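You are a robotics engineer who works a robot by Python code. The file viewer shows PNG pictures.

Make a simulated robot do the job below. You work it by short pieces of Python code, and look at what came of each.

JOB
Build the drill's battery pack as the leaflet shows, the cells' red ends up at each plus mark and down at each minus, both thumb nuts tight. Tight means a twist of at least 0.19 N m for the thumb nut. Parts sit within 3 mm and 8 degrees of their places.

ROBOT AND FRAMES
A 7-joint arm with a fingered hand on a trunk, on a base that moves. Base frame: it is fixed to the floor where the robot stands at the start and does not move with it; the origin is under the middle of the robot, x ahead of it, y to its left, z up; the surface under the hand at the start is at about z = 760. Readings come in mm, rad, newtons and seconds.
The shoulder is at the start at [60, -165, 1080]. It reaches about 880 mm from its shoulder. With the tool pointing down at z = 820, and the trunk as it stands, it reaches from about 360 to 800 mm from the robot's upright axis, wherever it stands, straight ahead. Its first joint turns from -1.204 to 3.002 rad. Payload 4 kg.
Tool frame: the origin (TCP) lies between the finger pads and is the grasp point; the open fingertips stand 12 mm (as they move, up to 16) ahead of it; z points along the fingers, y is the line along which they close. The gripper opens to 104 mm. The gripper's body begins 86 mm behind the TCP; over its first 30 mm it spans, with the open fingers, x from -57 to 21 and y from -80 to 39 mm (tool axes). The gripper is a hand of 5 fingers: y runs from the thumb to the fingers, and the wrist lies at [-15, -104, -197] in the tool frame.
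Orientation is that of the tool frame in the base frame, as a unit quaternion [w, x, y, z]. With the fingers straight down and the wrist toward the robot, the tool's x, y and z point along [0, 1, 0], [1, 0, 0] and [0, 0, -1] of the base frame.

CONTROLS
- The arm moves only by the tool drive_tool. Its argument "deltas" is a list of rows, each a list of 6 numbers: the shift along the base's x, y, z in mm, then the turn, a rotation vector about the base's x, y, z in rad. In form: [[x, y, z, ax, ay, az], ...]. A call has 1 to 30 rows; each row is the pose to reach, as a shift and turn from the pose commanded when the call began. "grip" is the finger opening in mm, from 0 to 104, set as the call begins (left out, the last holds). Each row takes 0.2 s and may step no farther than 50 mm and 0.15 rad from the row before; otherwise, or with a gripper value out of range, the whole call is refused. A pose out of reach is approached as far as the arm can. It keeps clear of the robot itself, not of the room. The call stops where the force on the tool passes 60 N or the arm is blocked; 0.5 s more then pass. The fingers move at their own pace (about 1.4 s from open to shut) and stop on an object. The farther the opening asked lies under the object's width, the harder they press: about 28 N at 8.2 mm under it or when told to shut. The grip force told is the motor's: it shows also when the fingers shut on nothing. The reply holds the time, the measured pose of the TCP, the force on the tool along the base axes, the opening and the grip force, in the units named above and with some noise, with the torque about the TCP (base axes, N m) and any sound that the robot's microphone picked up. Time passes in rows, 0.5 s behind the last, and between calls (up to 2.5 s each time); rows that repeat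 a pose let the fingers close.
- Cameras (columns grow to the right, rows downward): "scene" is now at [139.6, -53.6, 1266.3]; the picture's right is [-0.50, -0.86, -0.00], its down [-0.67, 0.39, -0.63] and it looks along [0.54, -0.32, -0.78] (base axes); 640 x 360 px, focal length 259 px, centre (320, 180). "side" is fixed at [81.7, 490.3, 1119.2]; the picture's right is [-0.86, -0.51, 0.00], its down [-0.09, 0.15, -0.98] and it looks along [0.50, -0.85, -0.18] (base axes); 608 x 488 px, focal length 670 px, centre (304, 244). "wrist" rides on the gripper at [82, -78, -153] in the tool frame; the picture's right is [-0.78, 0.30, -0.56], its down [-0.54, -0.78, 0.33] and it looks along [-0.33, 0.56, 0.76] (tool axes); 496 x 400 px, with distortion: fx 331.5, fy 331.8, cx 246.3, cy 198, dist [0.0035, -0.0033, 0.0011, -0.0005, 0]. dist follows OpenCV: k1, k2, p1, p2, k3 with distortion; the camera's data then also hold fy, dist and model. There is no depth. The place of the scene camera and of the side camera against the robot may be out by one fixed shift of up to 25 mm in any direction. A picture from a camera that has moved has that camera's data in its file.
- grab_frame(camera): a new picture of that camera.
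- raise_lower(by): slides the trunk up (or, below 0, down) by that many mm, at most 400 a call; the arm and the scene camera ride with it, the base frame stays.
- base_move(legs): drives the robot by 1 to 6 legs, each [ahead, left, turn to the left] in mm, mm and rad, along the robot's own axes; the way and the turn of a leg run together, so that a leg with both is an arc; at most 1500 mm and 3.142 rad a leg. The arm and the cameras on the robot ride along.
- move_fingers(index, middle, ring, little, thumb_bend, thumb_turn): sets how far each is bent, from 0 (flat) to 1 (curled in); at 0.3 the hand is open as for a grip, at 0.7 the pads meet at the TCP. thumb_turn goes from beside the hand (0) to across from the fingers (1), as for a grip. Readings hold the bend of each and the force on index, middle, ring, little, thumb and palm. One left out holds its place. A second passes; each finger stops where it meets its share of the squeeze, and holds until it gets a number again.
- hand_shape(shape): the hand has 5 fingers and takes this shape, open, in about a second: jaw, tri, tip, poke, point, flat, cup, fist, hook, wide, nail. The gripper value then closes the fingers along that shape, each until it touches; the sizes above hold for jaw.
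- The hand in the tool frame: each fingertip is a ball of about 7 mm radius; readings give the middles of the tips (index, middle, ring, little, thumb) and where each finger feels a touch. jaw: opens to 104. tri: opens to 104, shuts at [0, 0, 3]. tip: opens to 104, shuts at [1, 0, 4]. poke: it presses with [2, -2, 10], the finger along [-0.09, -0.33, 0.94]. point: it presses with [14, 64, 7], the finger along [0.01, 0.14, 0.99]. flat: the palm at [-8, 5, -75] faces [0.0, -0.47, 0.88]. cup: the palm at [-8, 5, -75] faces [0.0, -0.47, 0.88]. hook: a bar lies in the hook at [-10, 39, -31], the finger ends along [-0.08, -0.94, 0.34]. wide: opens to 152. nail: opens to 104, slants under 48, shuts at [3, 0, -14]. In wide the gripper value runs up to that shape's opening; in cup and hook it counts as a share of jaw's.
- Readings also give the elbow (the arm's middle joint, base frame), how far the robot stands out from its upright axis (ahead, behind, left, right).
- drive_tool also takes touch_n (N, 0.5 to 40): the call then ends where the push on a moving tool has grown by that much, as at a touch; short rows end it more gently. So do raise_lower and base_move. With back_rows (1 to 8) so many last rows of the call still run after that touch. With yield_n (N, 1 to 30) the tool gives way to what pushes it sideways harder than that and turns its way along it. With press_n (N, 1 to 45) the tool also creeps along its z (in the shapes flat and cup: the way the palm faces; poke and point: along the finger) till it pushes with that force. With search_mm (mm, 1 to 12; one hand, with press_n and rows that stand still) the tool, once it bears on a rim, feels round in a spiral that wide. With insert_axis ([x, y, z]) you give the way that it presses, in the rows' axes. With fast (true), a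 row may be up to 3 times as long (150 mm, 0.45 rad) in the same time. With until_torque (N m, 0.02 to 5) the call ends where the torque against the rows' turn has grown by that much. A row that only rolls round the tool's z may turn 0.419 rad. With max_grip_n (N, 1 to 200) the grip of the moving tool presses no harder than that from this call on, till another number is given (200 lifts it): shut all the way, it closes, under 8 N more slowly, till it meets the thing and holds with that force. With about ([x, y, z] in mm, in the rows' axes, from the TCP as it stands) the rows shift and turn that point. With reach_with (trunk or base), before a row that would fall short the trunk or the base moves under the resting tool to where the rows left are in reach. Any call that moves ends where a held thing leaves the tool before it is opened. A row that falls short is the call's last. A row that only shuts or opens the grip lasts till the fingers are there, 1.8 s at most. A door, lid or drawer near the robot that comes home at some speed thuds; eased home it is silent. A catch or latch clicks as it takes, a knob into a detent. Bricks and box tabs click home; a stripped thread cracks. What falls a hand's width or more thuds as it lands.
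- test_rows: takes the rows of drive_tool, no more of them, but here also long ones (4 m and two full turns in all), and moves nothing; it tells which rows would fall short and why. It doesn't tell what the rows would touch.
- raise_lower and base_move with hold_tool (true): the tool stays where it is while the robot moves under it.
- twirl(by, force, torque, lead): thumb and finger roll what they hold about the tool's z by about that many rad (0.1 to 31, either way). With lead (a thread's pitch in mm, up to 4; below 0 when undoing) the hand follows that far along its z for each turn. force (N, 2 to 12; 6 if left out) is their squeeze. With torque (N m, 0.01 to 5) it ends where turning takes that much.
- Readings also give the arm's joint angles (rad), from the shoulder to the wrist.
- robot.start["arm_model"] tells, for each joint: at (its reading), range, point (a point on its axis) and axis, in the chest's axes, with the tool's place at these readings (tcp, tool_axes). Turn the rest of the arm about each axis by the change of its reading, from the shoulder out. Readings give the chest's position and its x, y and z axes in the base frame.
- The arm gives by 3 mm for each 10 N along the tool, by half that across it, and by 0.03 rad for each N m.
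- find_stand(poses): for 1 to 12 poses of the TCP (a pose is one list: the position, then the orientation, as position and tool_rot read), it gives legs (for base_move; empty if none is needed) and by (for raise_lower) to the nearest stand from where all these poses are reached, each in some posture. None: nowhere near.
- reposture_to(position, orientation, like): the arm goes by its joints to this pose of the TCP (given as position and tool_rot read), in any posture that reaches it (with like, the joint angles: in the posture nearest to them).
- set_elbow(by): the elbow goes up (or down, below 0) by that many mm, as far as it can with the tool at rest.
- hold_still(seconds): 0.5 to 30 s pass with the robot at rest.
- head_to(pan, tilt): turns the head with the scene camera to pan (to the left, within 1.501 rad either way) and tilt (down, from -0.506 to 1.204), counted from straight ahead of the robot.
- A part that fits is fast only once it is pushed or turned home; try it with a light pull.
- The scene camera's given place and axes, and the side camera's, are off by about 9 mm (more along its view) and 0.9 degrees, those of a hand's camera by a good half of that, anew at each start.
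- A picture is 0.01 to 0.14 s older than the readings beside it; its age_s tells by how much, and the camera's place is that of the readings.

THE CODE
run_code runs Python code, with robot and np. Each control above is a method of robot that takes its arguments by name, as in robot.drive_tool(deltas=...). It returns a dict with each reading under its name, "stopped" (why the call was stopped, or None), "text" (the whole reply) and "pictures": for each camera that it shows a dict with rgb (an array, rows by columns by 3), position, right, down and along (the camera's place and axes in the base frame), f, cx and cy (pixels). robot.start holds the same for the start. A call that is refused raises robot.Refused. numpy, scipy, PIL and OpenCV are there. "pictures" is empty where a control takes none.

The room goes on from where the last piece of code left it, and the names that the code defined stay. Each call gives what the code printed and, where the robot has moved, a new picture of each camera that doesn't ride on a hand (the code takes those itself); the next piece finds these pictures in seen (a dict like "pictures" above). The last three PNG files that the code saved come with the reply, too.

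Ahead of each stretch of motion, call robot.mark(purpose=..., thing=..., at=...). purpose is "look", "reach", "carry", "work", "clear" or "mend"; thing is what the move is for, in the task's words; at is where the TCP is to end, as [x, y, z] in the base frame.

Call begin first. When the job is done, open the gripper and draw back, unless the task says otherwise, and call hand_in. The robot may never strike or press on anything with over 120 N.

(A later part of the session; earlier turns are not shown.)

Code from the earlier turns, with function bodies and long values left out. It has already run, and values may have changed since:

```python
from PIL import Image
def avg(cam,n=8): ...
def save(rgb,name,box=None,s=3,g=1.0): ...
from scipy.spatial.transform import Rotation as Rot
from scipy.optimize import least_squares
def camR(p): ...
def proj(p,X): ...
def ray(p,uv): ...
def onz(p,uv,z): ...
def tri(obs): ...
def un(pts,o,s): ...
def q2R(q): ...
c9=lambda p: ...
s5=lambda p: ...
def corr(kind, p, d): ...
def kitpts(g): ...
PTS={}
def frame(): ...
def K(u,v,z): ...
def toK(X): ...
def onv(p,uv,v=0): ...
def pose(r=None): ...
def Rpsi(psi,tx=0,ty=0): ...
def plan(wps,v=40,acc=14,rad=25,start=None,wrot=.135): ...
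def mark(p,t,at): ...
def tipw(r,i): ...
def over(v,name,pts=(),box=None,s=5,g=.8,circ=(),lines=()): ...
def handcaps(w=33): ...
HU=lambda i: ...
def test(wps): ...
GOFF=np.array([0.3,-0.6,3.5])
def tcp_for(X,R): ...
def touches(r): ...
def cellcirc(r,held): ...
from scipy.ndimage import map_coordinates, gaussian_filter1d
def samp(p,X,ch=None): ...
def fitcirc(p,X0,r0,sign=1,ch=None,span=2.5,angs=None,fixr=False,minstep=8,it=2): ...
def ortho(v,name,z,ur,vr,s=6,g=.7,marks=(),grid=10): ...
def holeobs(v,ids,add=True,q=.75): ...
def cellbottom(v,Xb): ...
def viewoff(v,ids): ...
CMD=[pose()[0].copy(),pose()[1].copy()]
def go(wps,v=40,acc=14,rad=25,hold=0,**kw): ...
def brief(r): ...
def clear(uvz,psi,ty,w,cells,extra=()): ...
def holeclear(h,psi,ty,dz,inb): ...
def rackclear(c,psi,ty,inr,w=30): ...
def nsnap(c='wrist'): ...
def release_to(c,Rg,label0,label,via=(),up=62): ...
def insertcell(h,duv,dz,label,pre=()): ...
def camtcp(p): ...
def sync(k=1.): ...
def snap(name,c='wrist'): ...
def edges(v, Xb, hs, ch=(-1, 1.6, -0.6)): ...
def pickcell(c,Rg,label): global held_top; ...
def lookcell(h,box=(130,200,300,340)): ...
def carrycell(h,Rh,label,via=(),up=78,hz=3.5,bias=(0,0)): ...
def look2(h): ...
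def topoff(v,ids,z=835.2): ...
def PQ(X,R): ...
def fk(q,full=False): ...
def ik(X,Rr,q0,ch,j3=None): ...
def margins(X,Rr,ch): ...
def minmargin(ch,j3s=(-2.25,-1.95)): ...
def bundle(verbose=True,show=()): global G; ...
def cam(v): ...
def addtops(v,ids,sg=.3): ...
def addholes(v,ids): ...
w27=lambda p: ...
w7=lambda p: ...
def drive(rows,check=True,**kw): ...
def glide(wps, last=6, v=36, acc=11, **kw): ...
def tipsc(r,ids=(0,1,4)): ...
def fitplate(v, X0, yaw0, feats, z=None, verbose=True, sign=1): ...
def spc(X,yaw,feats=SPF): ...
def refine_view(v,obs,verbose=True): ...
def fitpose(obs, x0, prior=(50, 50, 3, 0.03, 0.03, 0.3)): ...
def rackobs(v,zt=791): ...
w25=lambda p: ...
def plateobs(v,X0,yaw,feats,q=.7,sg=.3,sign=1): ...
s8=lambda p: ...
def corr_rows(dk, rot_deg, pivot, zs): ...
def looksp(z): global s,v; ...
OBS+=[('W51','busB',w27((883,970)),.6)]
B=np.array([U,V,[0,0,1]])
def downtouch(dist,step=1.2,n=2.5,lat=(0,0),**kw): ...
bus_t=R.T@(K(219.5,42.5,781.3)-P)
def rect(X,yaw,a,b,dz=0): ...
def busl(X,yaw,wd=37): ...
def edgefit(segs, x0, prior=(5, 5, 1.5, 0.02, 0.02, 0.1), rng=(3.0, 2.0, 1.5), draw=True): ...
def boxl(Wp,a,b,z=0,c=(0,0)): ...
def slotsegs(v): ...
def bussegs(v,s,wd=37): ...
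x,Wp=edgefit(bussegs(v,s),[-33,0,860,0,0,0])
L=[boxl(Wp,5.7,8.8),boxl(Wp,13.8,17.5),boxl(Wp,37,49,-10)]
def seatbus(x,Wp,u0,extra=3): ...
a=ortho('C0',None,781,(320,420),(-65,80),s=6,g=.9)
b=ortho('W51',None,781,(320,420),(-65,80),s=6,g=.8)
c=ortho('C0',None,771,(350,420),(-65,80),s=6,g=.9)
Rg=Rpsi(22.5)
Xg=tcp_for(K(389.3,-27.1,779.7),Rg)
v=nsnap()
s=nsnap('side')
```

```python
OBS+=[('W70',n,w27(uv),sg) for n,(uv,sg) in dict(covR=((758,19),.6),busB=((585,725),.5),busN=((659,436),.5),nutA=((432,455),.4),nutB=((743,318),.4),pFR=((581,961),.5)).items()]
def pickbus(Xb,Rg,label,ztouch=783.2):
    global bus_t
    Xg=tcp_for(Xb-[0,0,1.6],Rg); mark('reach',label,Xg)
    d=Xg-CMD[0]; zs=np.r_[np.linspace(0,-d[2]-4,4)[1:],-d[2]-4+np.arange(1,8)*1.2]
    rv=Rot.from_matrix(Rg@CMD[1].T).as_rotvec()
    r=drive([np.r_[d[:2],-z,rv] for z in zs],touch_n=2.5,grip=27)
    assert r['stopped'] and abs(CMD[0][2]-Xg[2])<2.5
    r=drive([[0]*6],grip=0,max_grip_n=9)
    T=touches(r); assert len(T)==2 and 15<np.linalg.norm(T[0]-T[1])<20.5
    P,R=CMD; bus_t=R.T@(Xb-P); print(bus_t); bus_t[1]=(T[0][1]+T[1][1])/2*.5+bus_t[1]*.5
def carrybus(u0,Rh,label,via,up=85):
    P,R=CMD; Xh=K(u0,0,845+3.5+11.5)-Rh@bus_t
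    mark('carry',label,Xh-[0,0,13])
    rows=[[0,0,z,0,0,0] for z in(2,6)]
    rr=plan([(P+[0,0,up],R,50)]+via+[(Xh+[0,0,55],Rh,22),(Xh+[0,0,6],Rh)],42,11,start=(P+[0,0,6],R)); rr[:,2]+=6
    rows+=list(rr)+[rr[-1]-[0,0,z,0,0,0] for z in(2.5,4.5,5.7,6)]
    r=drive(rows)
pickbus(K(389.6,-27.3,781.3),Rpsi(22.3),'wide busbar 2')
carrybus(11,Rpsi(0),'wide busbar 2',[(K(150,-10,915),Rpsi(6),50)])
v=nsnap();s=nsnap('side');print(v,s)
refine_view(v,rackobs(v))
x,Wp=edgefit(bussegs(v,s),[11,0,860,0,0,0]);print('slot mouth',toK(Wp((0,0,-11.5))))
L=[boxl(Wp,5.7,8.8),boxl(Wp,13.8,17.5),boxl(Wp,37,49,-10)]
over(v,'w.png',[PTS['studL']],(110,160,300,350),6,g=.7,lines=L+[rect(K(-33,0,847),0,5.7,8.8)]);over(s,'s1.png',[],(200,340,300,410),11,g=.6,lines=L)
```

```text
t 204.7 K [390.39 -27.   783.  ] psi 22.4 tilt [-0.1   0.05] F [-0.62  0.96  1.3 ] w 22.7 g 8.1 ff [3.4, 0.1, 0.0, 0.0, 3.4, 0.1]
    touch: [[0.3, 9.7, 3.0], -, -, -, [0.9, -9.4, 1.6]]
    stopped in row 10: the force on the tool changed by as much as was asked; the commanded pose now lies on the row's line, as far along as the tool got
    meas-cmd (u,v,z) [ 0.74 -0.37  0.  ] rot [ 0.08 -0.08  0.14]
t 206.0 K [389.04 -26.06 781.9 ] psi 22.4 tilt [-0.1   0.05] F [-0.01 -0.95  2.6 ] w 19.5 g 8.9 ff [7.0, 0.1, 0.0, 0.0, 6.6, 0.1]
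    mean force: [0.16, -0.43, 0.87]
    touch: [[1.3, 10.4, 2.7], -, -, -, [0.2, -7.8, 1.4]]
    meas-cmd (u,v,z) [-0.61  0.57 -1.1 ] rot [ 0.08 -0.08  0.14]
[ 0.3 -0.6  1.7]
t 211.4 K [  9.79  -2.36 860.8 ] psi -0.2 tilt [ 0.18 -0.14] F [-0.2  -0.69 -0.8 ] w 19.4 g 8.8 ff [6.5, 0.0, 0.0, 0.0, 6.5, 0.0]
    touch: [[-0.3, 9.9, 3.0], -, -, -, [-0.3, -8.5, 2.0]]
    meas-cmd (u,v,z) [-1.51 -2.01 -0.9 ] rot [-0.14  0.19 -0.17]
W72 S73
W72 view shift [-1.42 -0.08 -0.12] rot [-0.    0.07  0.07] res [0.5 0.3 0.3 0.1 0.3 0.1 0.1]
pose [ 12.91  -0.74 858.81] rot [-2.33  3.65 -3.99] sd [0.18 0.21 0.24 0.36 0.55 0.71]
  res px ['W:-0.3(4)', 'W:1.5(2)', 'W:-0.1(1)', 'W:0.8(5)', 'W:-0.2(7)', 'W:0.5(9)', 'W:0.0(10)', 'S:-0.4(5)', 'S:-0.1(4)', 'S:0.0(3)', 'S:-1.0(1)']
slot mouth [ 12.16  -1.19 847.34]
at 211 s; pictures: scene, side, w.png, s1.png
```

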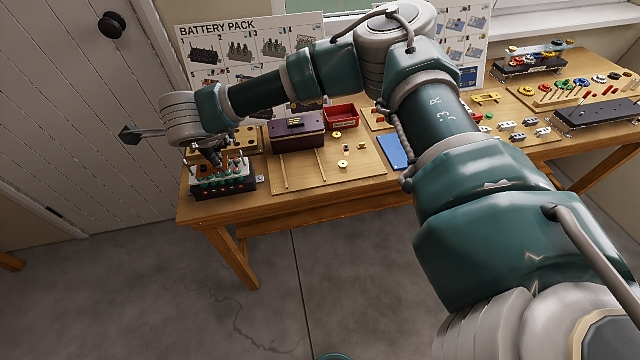

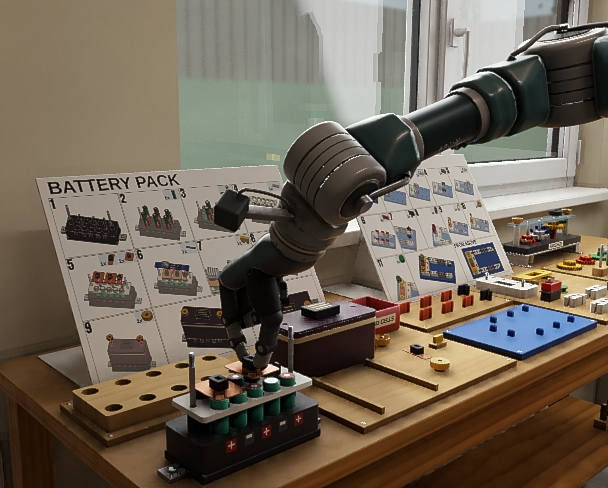

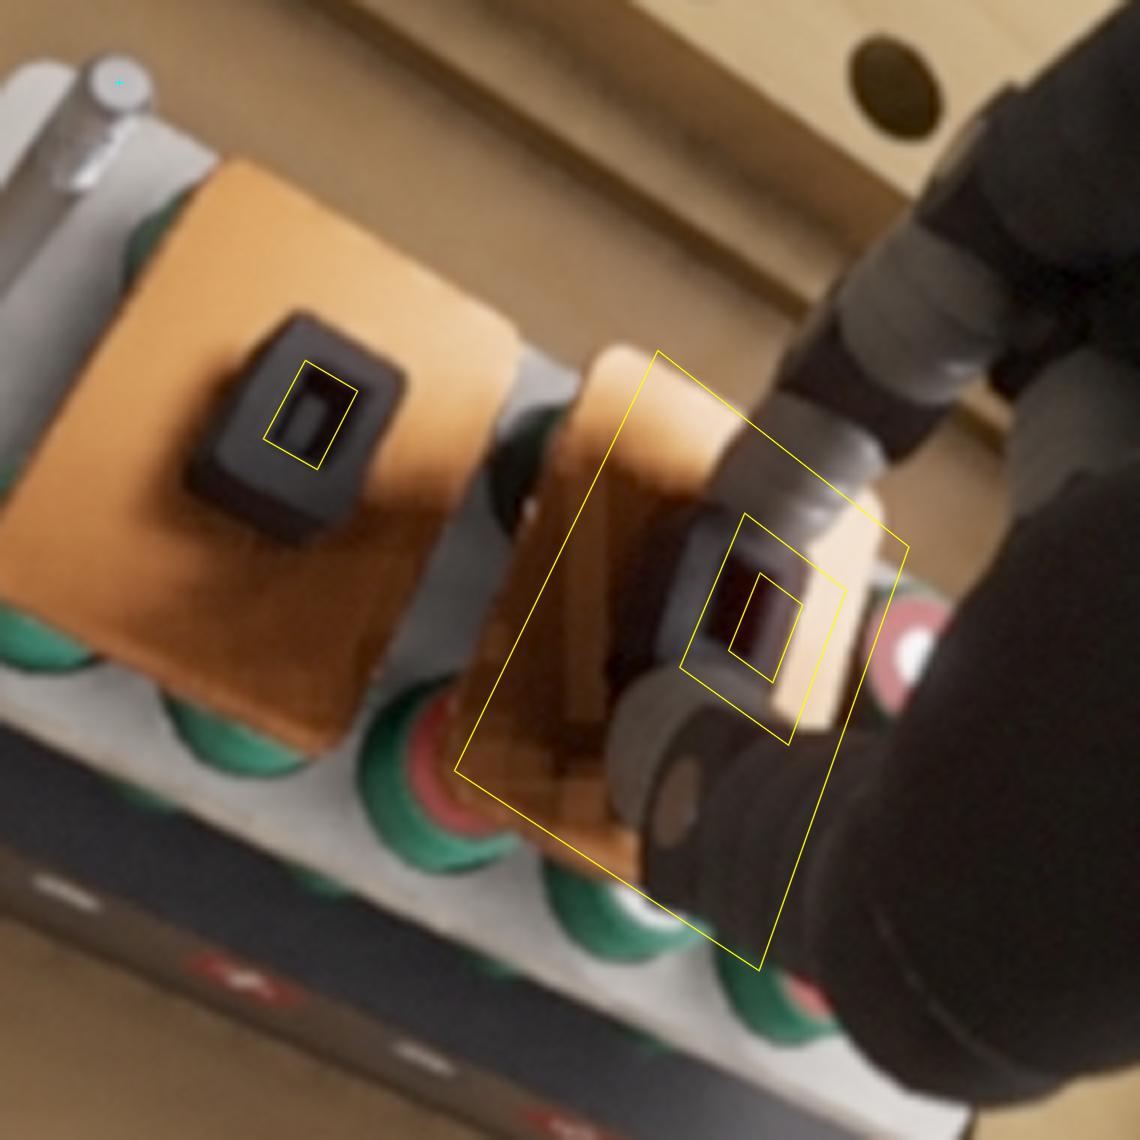

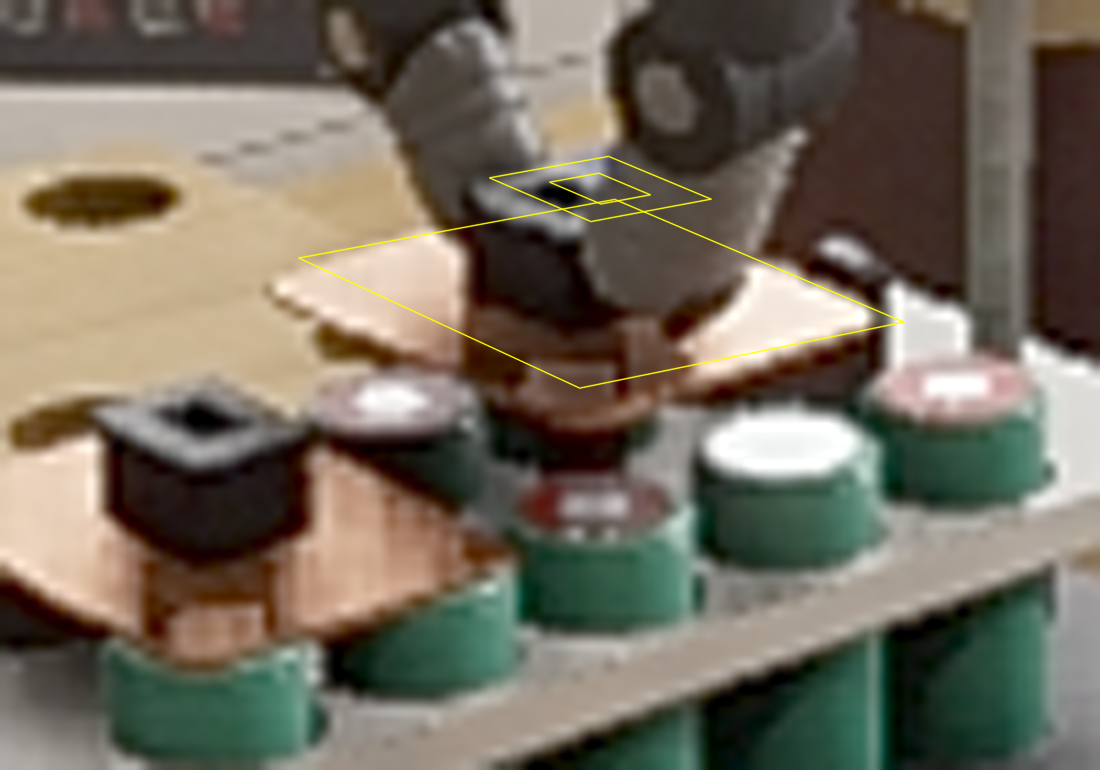

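```python
x,Wp=edgefit(bussegs(v,s),[9.0,0,858.8,0,0,0.02],prior=(5,5,1.5,.03,.03,.1),rng=(2.5,2,1.5,1.5));print('slot mouth',toK(Wp((0,0,-11.5))))
L=[boxl(Wp,5.7,8.8),boxl(Wp,13.8,17.5),boxl(Wp,37,49,-10)]
over(v,'w.png',[PTS['studL']],(170,205,280,325),8,g=.7,lines=L);over(s,'s1.png',[],(200,340,300,410),11,g=.6,lines=L)
```

```text
pose [  8.95  -0.81 858.7 ] rot [ 0.92 -1.97  2.26] sd [0.11 0.16 0.19 0.34 0.37 0.38]
  res px ['W:-0.4(5)', 'W:-1.2(4)', 'W:1.2(3)', 'W:0.8(3)', 'W:1.1(15)', 'W:0.2(8)', 'W:-0.1(9)', 'W:-0.4(11)', 'W:-0.0(9)', 'S:-0.2(5)', 'S:-0.1(4)', 'S:-0.4(3)', 'S:0.5(4)']
slot mouth [  9.34  -0.62 847.2 ]
at 211 s; pictures: w.png, s1.png
```

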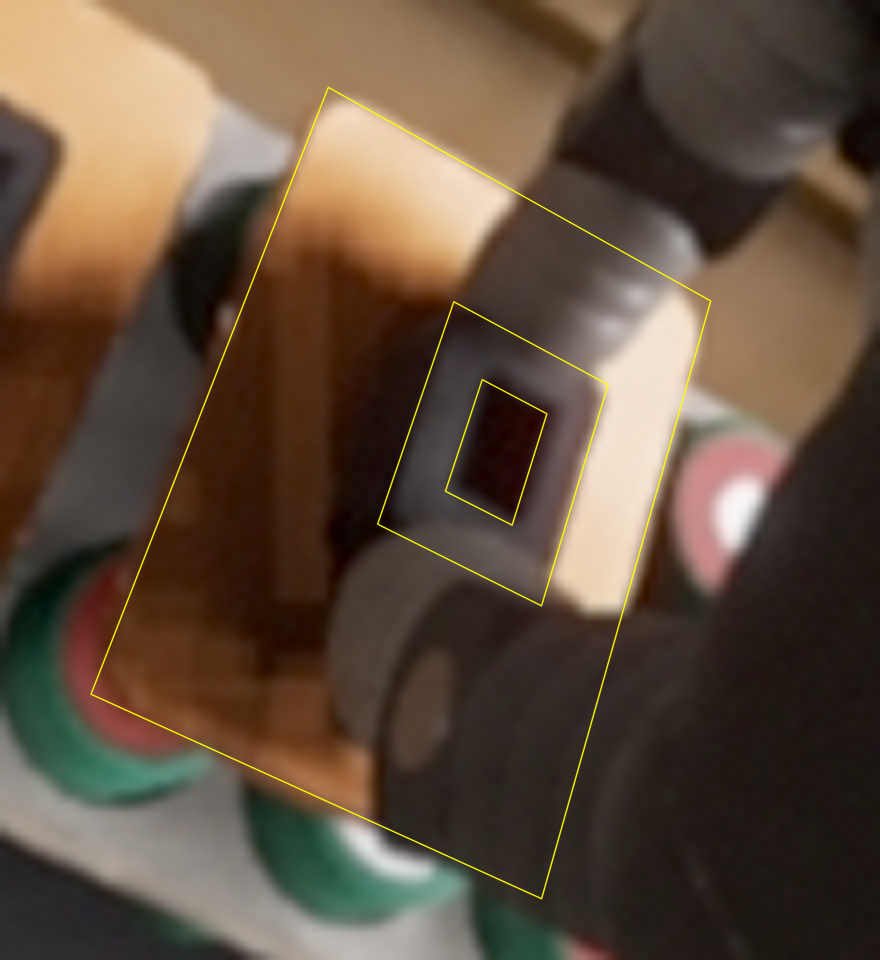

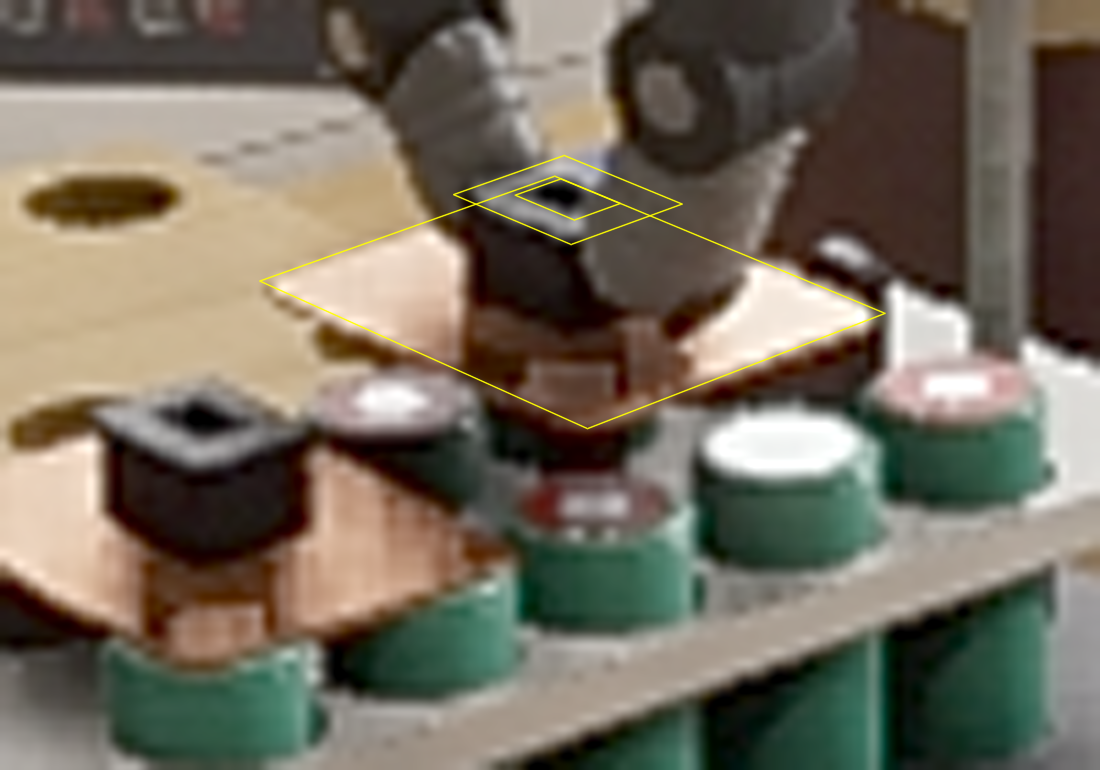

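```python
def seatbus(x,Wp,u0,extra=3,kt=.7):
    m=toK(Wp((0,0,-11.5))); D=m[2]-835.3
    zs=[0.2,0.8]+list(np.arange(2.0,D+extra+.1,1.4))
    z0=CMD[0][2]
    r=drive(corr_rows((u0-m[0],-m[1],0),-np.degrees(x[3:])*[kt,kt,1],Wp((0,0,-11.5)),zs),touch_n=3)
    print('mouth now at',m[2]-(z0-CMD[0][2]));return m[2]-(z0-CMD[0][2])
zm=seatbus(x,Wp,11)
v=nsnap();s=nsnap('side')
over(v,'w.png',[],(150,190,300,340),6,g=.7)
over(s,'s1.png',[],(200,340,300,410),10,g=.6,lines=busl(K(11,0,846.8),0)[2:])
def clear2(X,psi,ty,w,obs,tx=0):
    S=handcaps(w); Q=(S[:,:3]-GOFF)@(B@Rpsi(psi,tx,ty)).T+X; best=99
    for u,v_,r,z in obs:
        h=np.hypot(Q[:,0]-u,Q[:,1]-v_)-r; dz=Q[:,2]-z
        best=min(best,(np.where(dz>0,np.hypot(np.maximum(h,0),dz),h)-S[:,3]).min())
    return best
for ty in(0,-15,-20,-25,-30,-35): print(ty,round(clear2(np.array([44,0,844.5]),0,ty,27,[(64,0,3,882),(-64,0,3,882)]),1))
```

```text
t 214.6 K [ 12.12   1.22 848.2 ] psi -2.1 tilt [-1.38 -0.68] F [-0.37 -1.48  1.5 ] w 19.7 g 9.3 ff [6.5, 0.1, 0.0, 0.0, 7.4, 0.0]
    touch: [[-0.2, 9.3, 2.3], -, -, -, [1.0, -9.4, 2.5]]
    stopped in row 12: the force on the tool changed by as much as was asked; the commanded pose now lies on the row's line, as far along as the tool got
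    meas-cmd (u,v,z) [-1.2   0.87  0.  ] rot [0.01 0.06 0.12]
mouth now at 833.7048792867895
0 -2.0
-15 2.6
-20 5.3
-25 8.4
-30 11.8
-35 15.3
at 215 s; pictures: scene, side, w.png, s1.png
```

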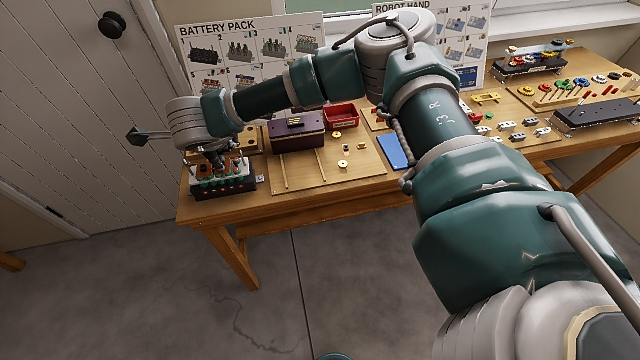

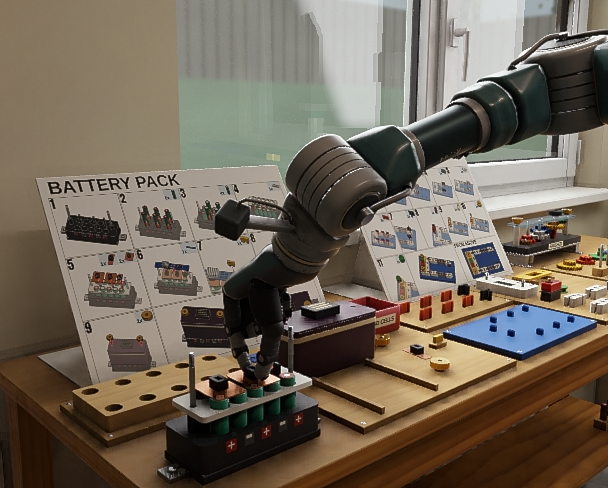

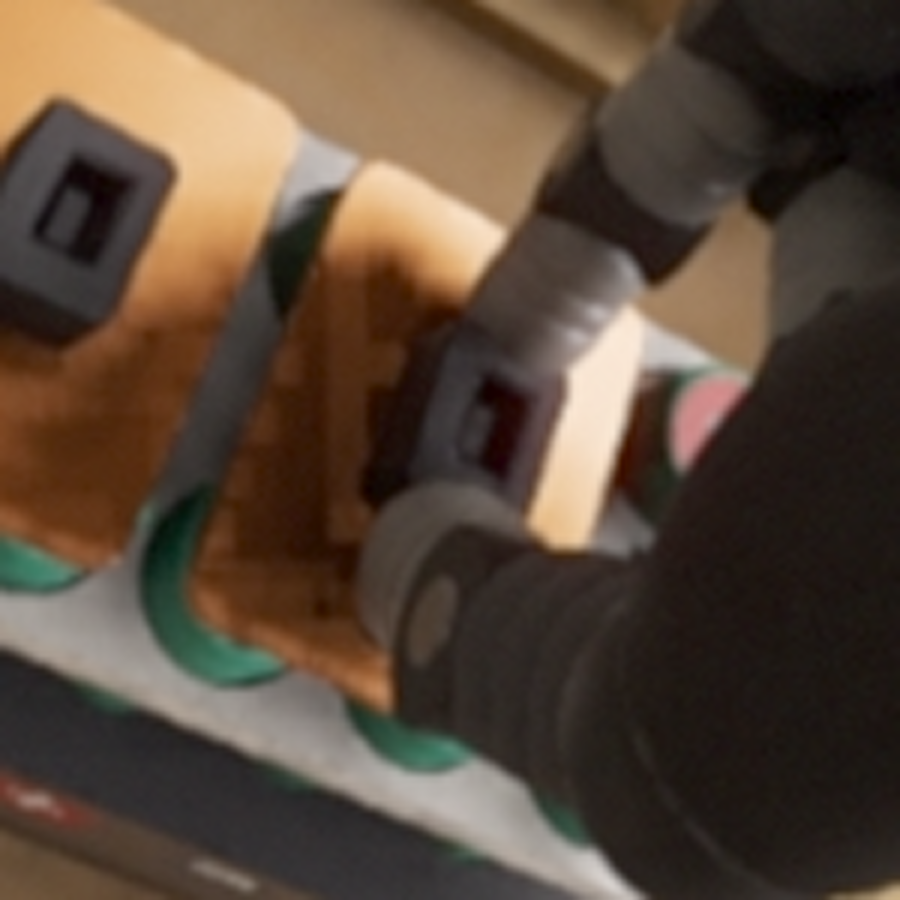

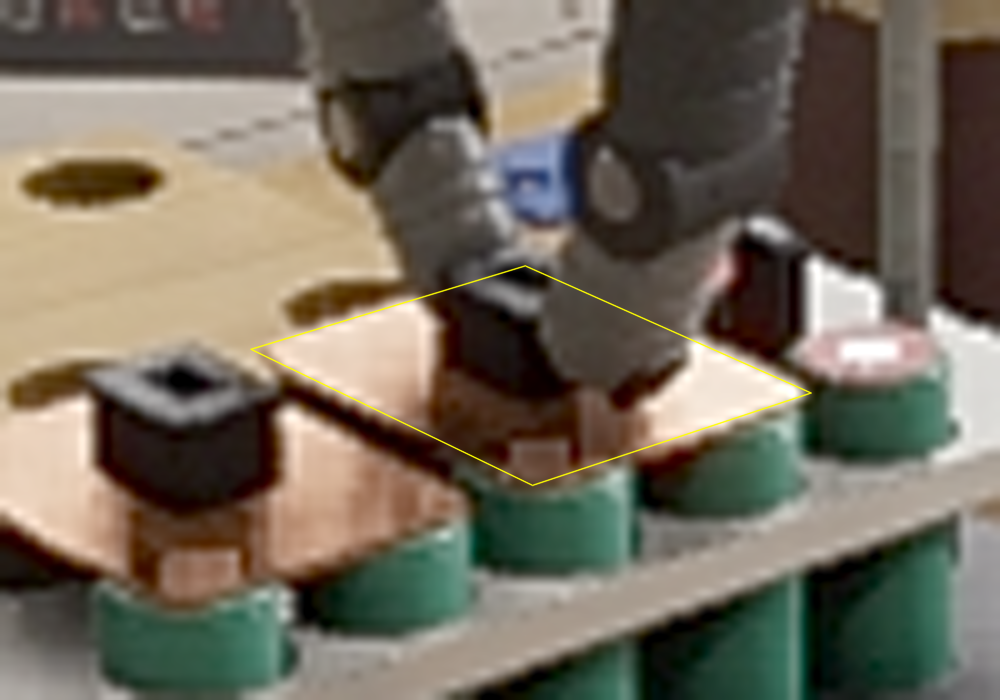

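```python
mark('clear','wide busbar 2',CMD[0]+[0,0,60])
r=drive([[0]*6],grip=27)
Rg=Rpsi(-7.6,0,-22);Xg=tcp_for(K(348.6,45.6,779.7),Rg)
mark('reach','narrow busbar',Xg)
r=glide([(CMD[0]+[0,0,70],CMD[1],18),(K(150,15,912),Rpsi(-4,0,-10),50),(Xg+[0,0,100],Rg,50),(Xg+[0,0,18],Rg)],last=4,v=42,acc=12)
v=nsnap();s=nsnap('side');print(v,s,r['fingertips'])
over(v,'w.png',[PTS[n] for n in['busA','covL','covR','pFL','pFR','nutA','nutB','busB','busN','fuse','bluS','rhS']],None,2.7,g=.8)
over(s,'s1.png',[],(170,335,310,425),8,g=.6,lines=busl(K(-33,0,846.8),0)[1:]+busl(K(11,0,846.8),0)[1:])
ortho(v,'w1.png',781.3,(320,420),(0,90),s=9,g=.8,marks=[(348.6,45.6)])
```

```text
t 215.7 K [ 13.09   0.79 848.6 ] psi -2.1 tilt [-1.47 -0.61] F [-0.05  0.82  0.9 ] w 26.6 g 0.0 ff [0.3, 0.0, 0.0, 0.0, 0.1, 0.0]
    mean force: [-0.3, 0.5, 0.73]
    touch: [[3.8, 18.6, 12.4], -, -, -, -]
    meas-cmd (u,v,z) [-0.23  0.45  0.4 ] rot [ 0.08 -0.04  0.12]
t 219.6 K [348.23  47.11 799.8 ] psi -7.6 tilt [21.02 -2.78] F [ 0.67  0.21 -1.1 ] w 25.6 g 0.0 ff [0.0, 0.0, 0.1, 0.0, 0.0, 0.1]
    meas-cmd (u,v,z) [ 0.57  0.78 -1.26] rot [ 0.25 -0.13  0.05]
W76 S77 [[0.3, 19.9, 3.9], [-8.2, -4.9, -48.4], [-25.0, -6.6, -55.7], [-35.4, -7.4, -62.1], [0.7, -21.1, 2.8]]
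at 220 s; pictures: scene, side, w.png, s1.png, w1.png
```

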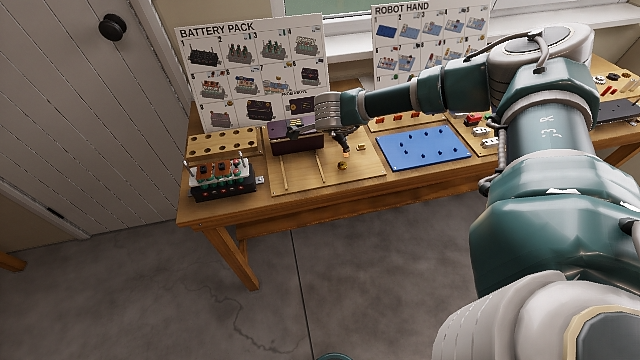

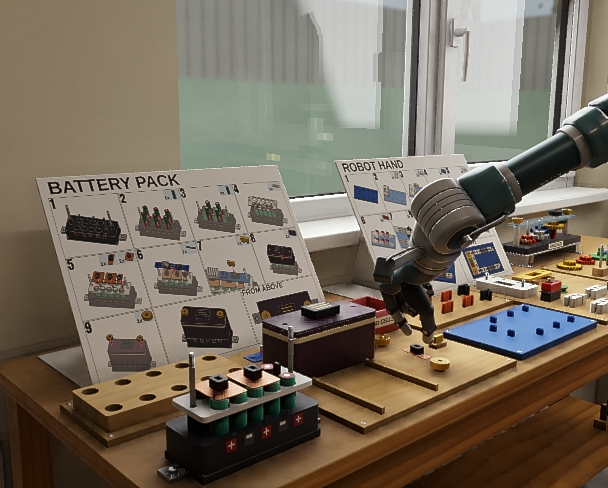

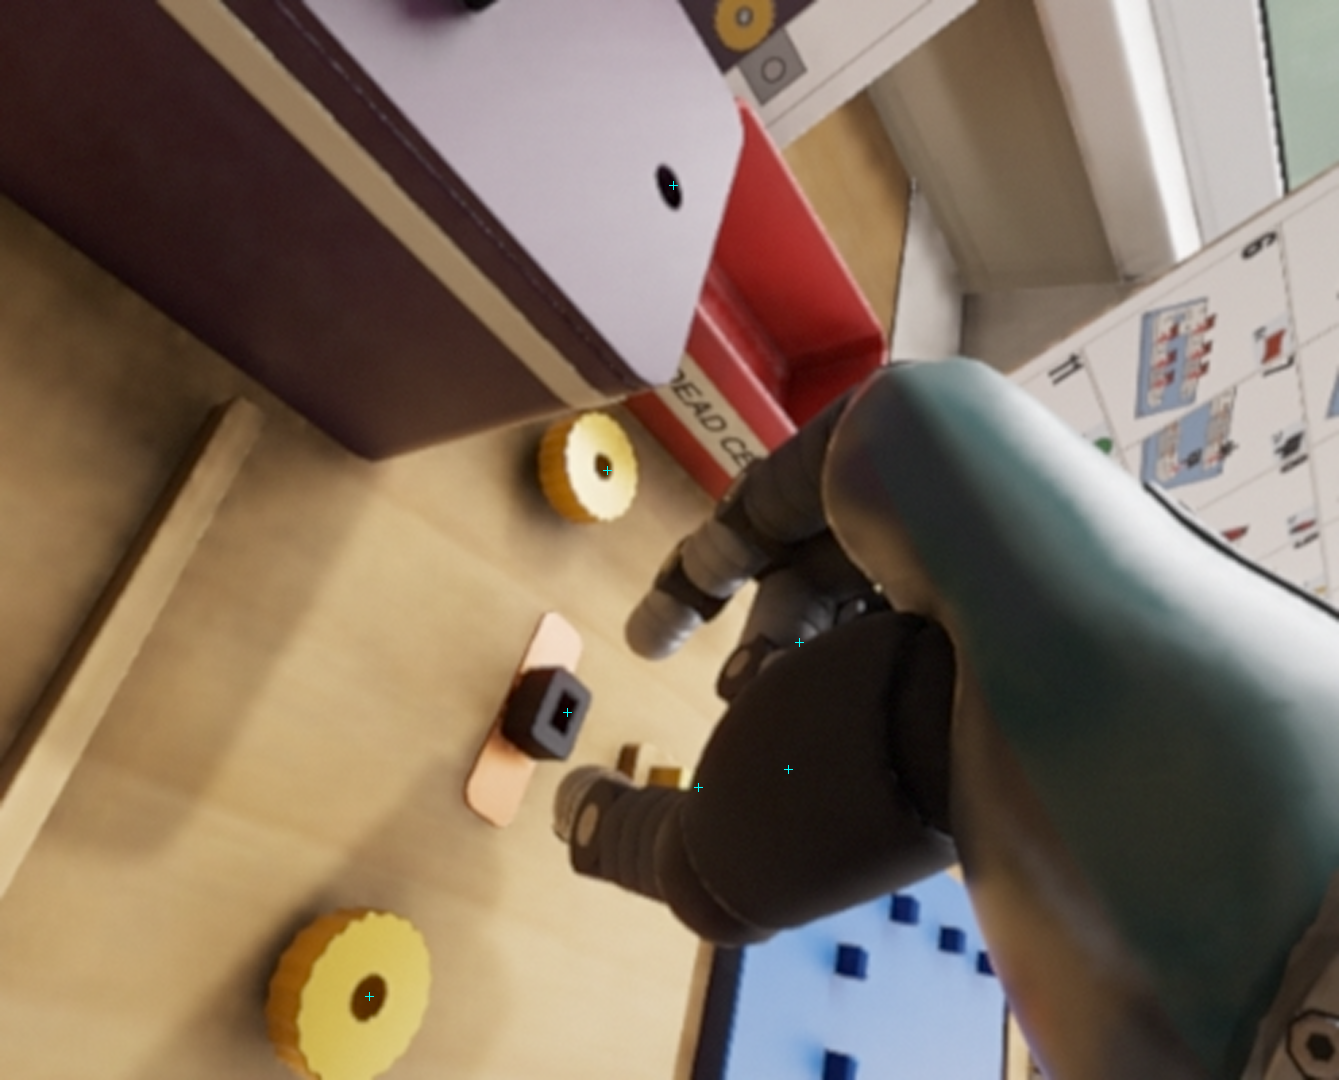

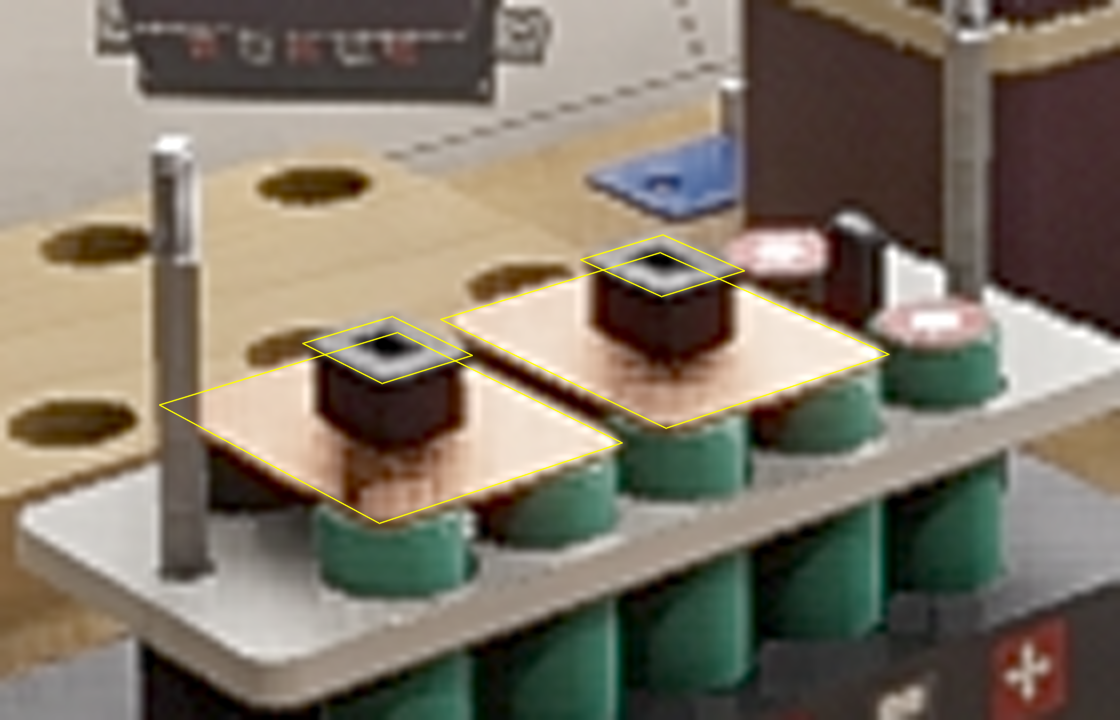

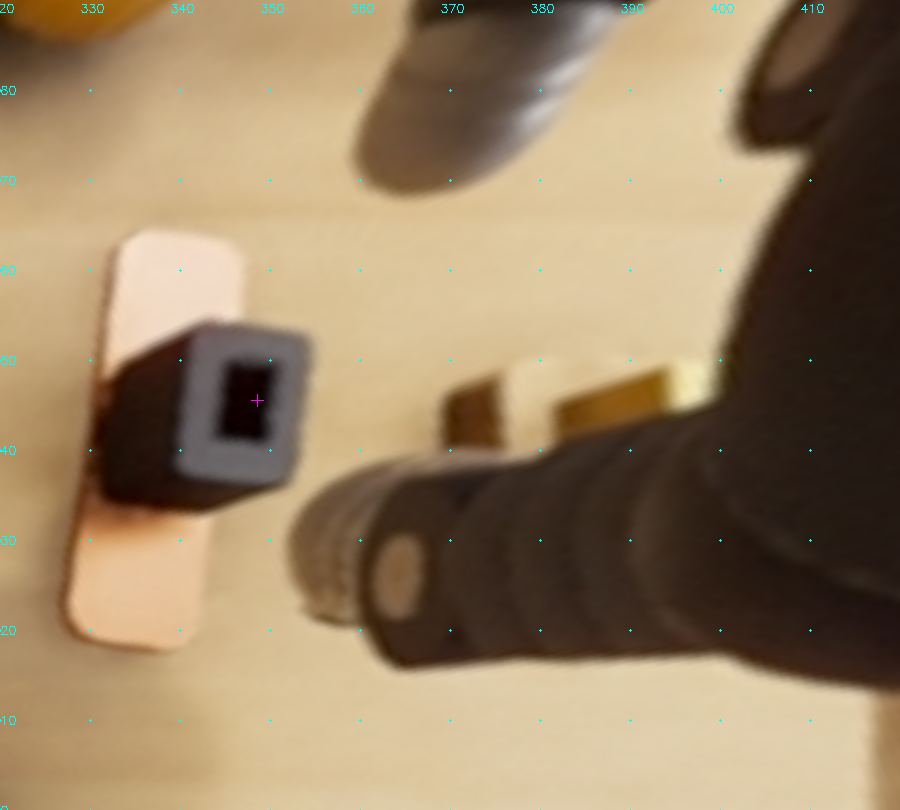

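```python
OBS+=[('W76',n,w27(uv),sg) for n,(uv,sg) in dict(covR=((670,187),.5),busN=((564,712),.5),nutA=((368,997),.4),nutB=((604,467),.4)).items()]
def pickbus(Xb,Rg,label):
    global bus_t
    Xg=tcp_for(Xb-[0,0,1.6],Rg); mark('reach',label,Xg)
    d=Xg-CMD[0]; zs=np.r_[np.linspace(0,-d[2]-4,4)[1:],-d[2]-4+np.arange(1,8)*1.2]
    rv=Rot.from_matrix(Rg@CMD[1].T).as_rotvec()
    r=drive([np.r_[d[:2],-z,rv] for z in zs],touch_n=2.5)
    print('z against plan',CMD[0][2]-Xg[2])
    assert r['stopped'] and abs(CMD[0][2]-Xg[2])<2.5
    r=drive([[0]*6],grip=0,max_grip_n=9)
    T=touches(r); assert len(T)==2 and 15<np.linalg.norm(T[0]-T[1])<20.5
    P,R=CMD; bus_t=R.T@(Xb-P); print(bus_t); bus_t[1]=(T[0][1]+T[1][1])/2*.5+bus_t[1]*.5
pickbus(K(348.0,45.5,781.3),Rpsi(-7.4,0,-22),'narrow busbar')
carrybus(44,Rpsi(0,0,-22),'narrow busbar',[(K(150,10,918),Rpsi(-2,0,-22),50)],up=105)
v=nsnap();s=nsnap('side');print(v,s)
ob=rackobs(v);print(len(ob))
if ob: refine_view(v,ob)
L=busl(K(44,0,860),0,15)
over(v,'w.png',[PTS['studL']],(20,150,320,350),4.5,g=.7,lines=L+[rect(K(u_,0,847),0,5.7,8.8) for u_ in(-33,11)]);over(s,'s1.png',[],(230,335,320,405),12,g=.6,lines=L)
```

```text
t 221.9 K [345.68  46.19 783.3 ] psi -7.5 tilt [21.57 -2.95] F [-0.1  -0.35  0.4 ] w 25.6 g 0.1 ff [0.0, 0.0, 0.0, 0.1, 0.4, 0.0]
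    touch: [-, -, -, -, [2.2, -25.0, 12.5]]
    stopped in row 9: the force on the tool changed by as much as was asked; the commanded pose now lies on the row's line, as far along as the tool got
    meas-cmd (u,v,z) [-1.37 -0.03  0.  ] rot [-0.26  0.24 -0.12]
z against plan 0.24247453099144423
t 223.4 K [345.78  46.22 783.6 ] psi -7.5 tilt [21.56 -2.79] F [ 0.14 -1.11  1.6 ] w 11.0 g 3.3 ff [5.2, 0.1, 0.0, 0.0, 4.1, 0.0]
    mean force: [0.06, -0.12, 0.61]
    touch: [[1.4, 9.5, 6.2], -, -, -, [-0.4, -8.5, 3.2]]
    meas-cmd (u,v,z) [-1.27 -0.    0.3 ] rot [-0.29  0.09 -0.09]
[-0.21 -0.6   2.24]
t 228.1 K [ 41.73   1.82 861.6 ] psi -0.3 tilt [21.44 -0.26] F [ 1.   -0.84  0.3 ] w 11.0 g 3.9 ff [3.8, 0.0, 0.1, 0.0, 4.0, 0.1]
    touch: [[1.9, 8.3, 3.5], -, -, -, [-0.1, -9.3, 3.1]]
    meas-cmd (u,v,z) [-1.24  1.77 -0.4 ] rot [ 0.08  0.15 -0.27]
W78 S79
6
W78 view shift [-1.38  0.89  0.08] rot [0.04 0.05 0.09] res [0.3 0.2 0.3 0.1 0.2 0.2]
at 228 s; pictures: scene, side, w.png, s1.png
```

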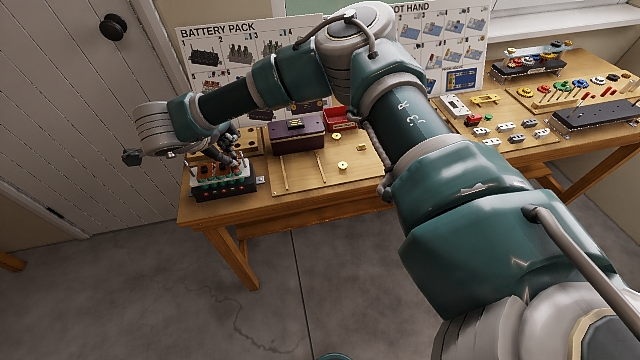

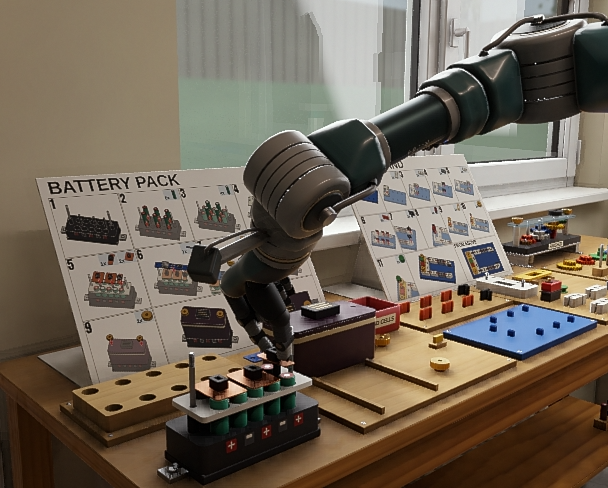

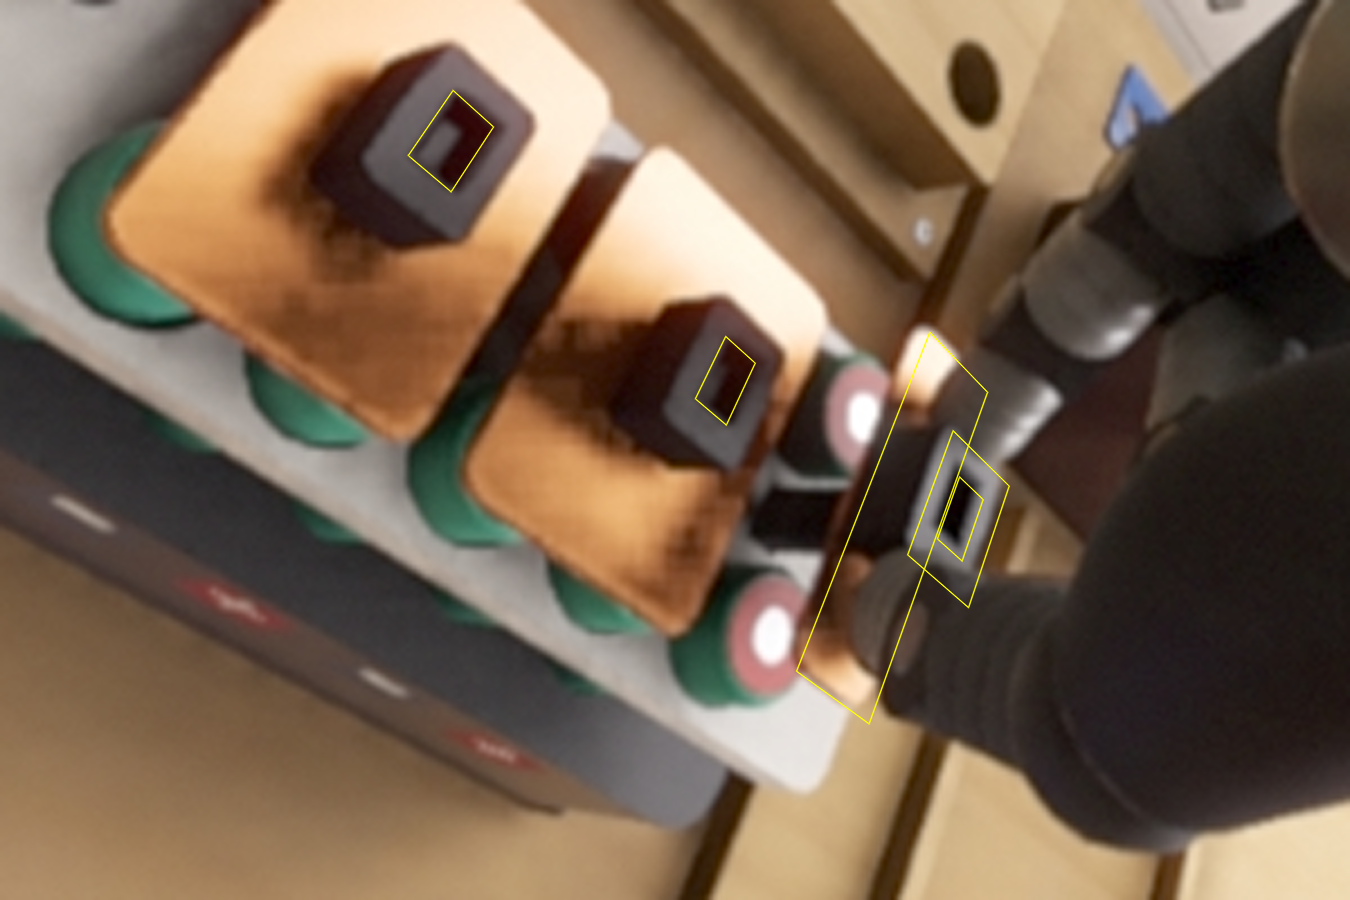

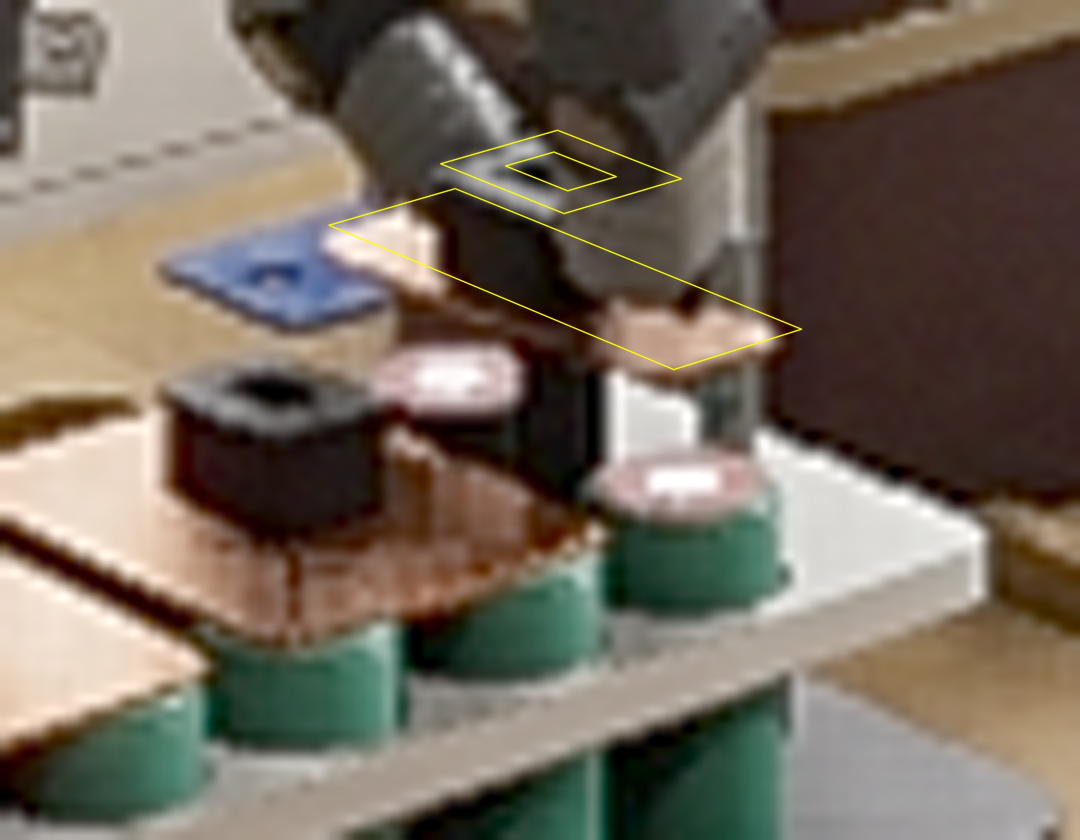

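```python
h=7.5
segs=slotsegs(v)+[(v,(-h,-20,-11),(-h,-8,-11)),(v,(-h,12,-10),(-h,21,-10)),(v,(-h+3,24.5,-10),(0,24.5,-10)),(v,(-h+3,-24.5,-11),(h-3,-24.5,-11)),(v,(6.9,-5,0),(6.9,6,0)),(v,(-6.9,-5,0),(-6.9,6,0)),
 (s,(-3,-24.5,-10),(h-2,-24.5,-10)),(s,(-h+2,24.5,-10),(2,24.5,-10)),(s,(-h,12,-10),(-h,21,-10)),(s,(-6.9,-5,0),(-6.9,6,0)),(s,(-6.9,8.2,-3),(-6.9,8.2,-8))]
x,Wp=edgefit(segs,[43.5,.8,859.2,0,0,0],prior=(5,5,1.5,.03,.03,.1),rng=(2,1.5,1.5));print('slot mouth',toK(Wp((0,0,-11.5))))
L=[boxl(Wp,5.7,8.8),boxl(Wp,13.8,17.5),boxl(Wp,15,49,-10)]
over(v,'w.png',[],(180,210,270,320),9,g=.7,lines=L);over(s,'s1.png',[],(245,335,305,385),16,g=.6,lines=L)
```

```text
pose [ 43.12   1.03 859.15] rot [0.01 0.72 0.75] sd [0.27 0.28 0.25 0.39 0.57 0.7 ]
  res px ['W:-0.1(4)', 'W:-0.6(4)', 'W:1.3(3)', 'W:0.8(3)', 'W:0.4(9)', 'W:1.0(5)', 'W:0.3(3)', 'W:-0.8(5)', 'W:-0.3(8)', 'W:-0.1(9)', 'S:-0.2(3)', 'S:-0.3(3)', 'S:0.8(3)', 'S:0.1(3)', 'S:0.4(3)']
slot mouth [ 42.97   1.03 847.65]
at 228 s; pictures: w.png, s1.png
```

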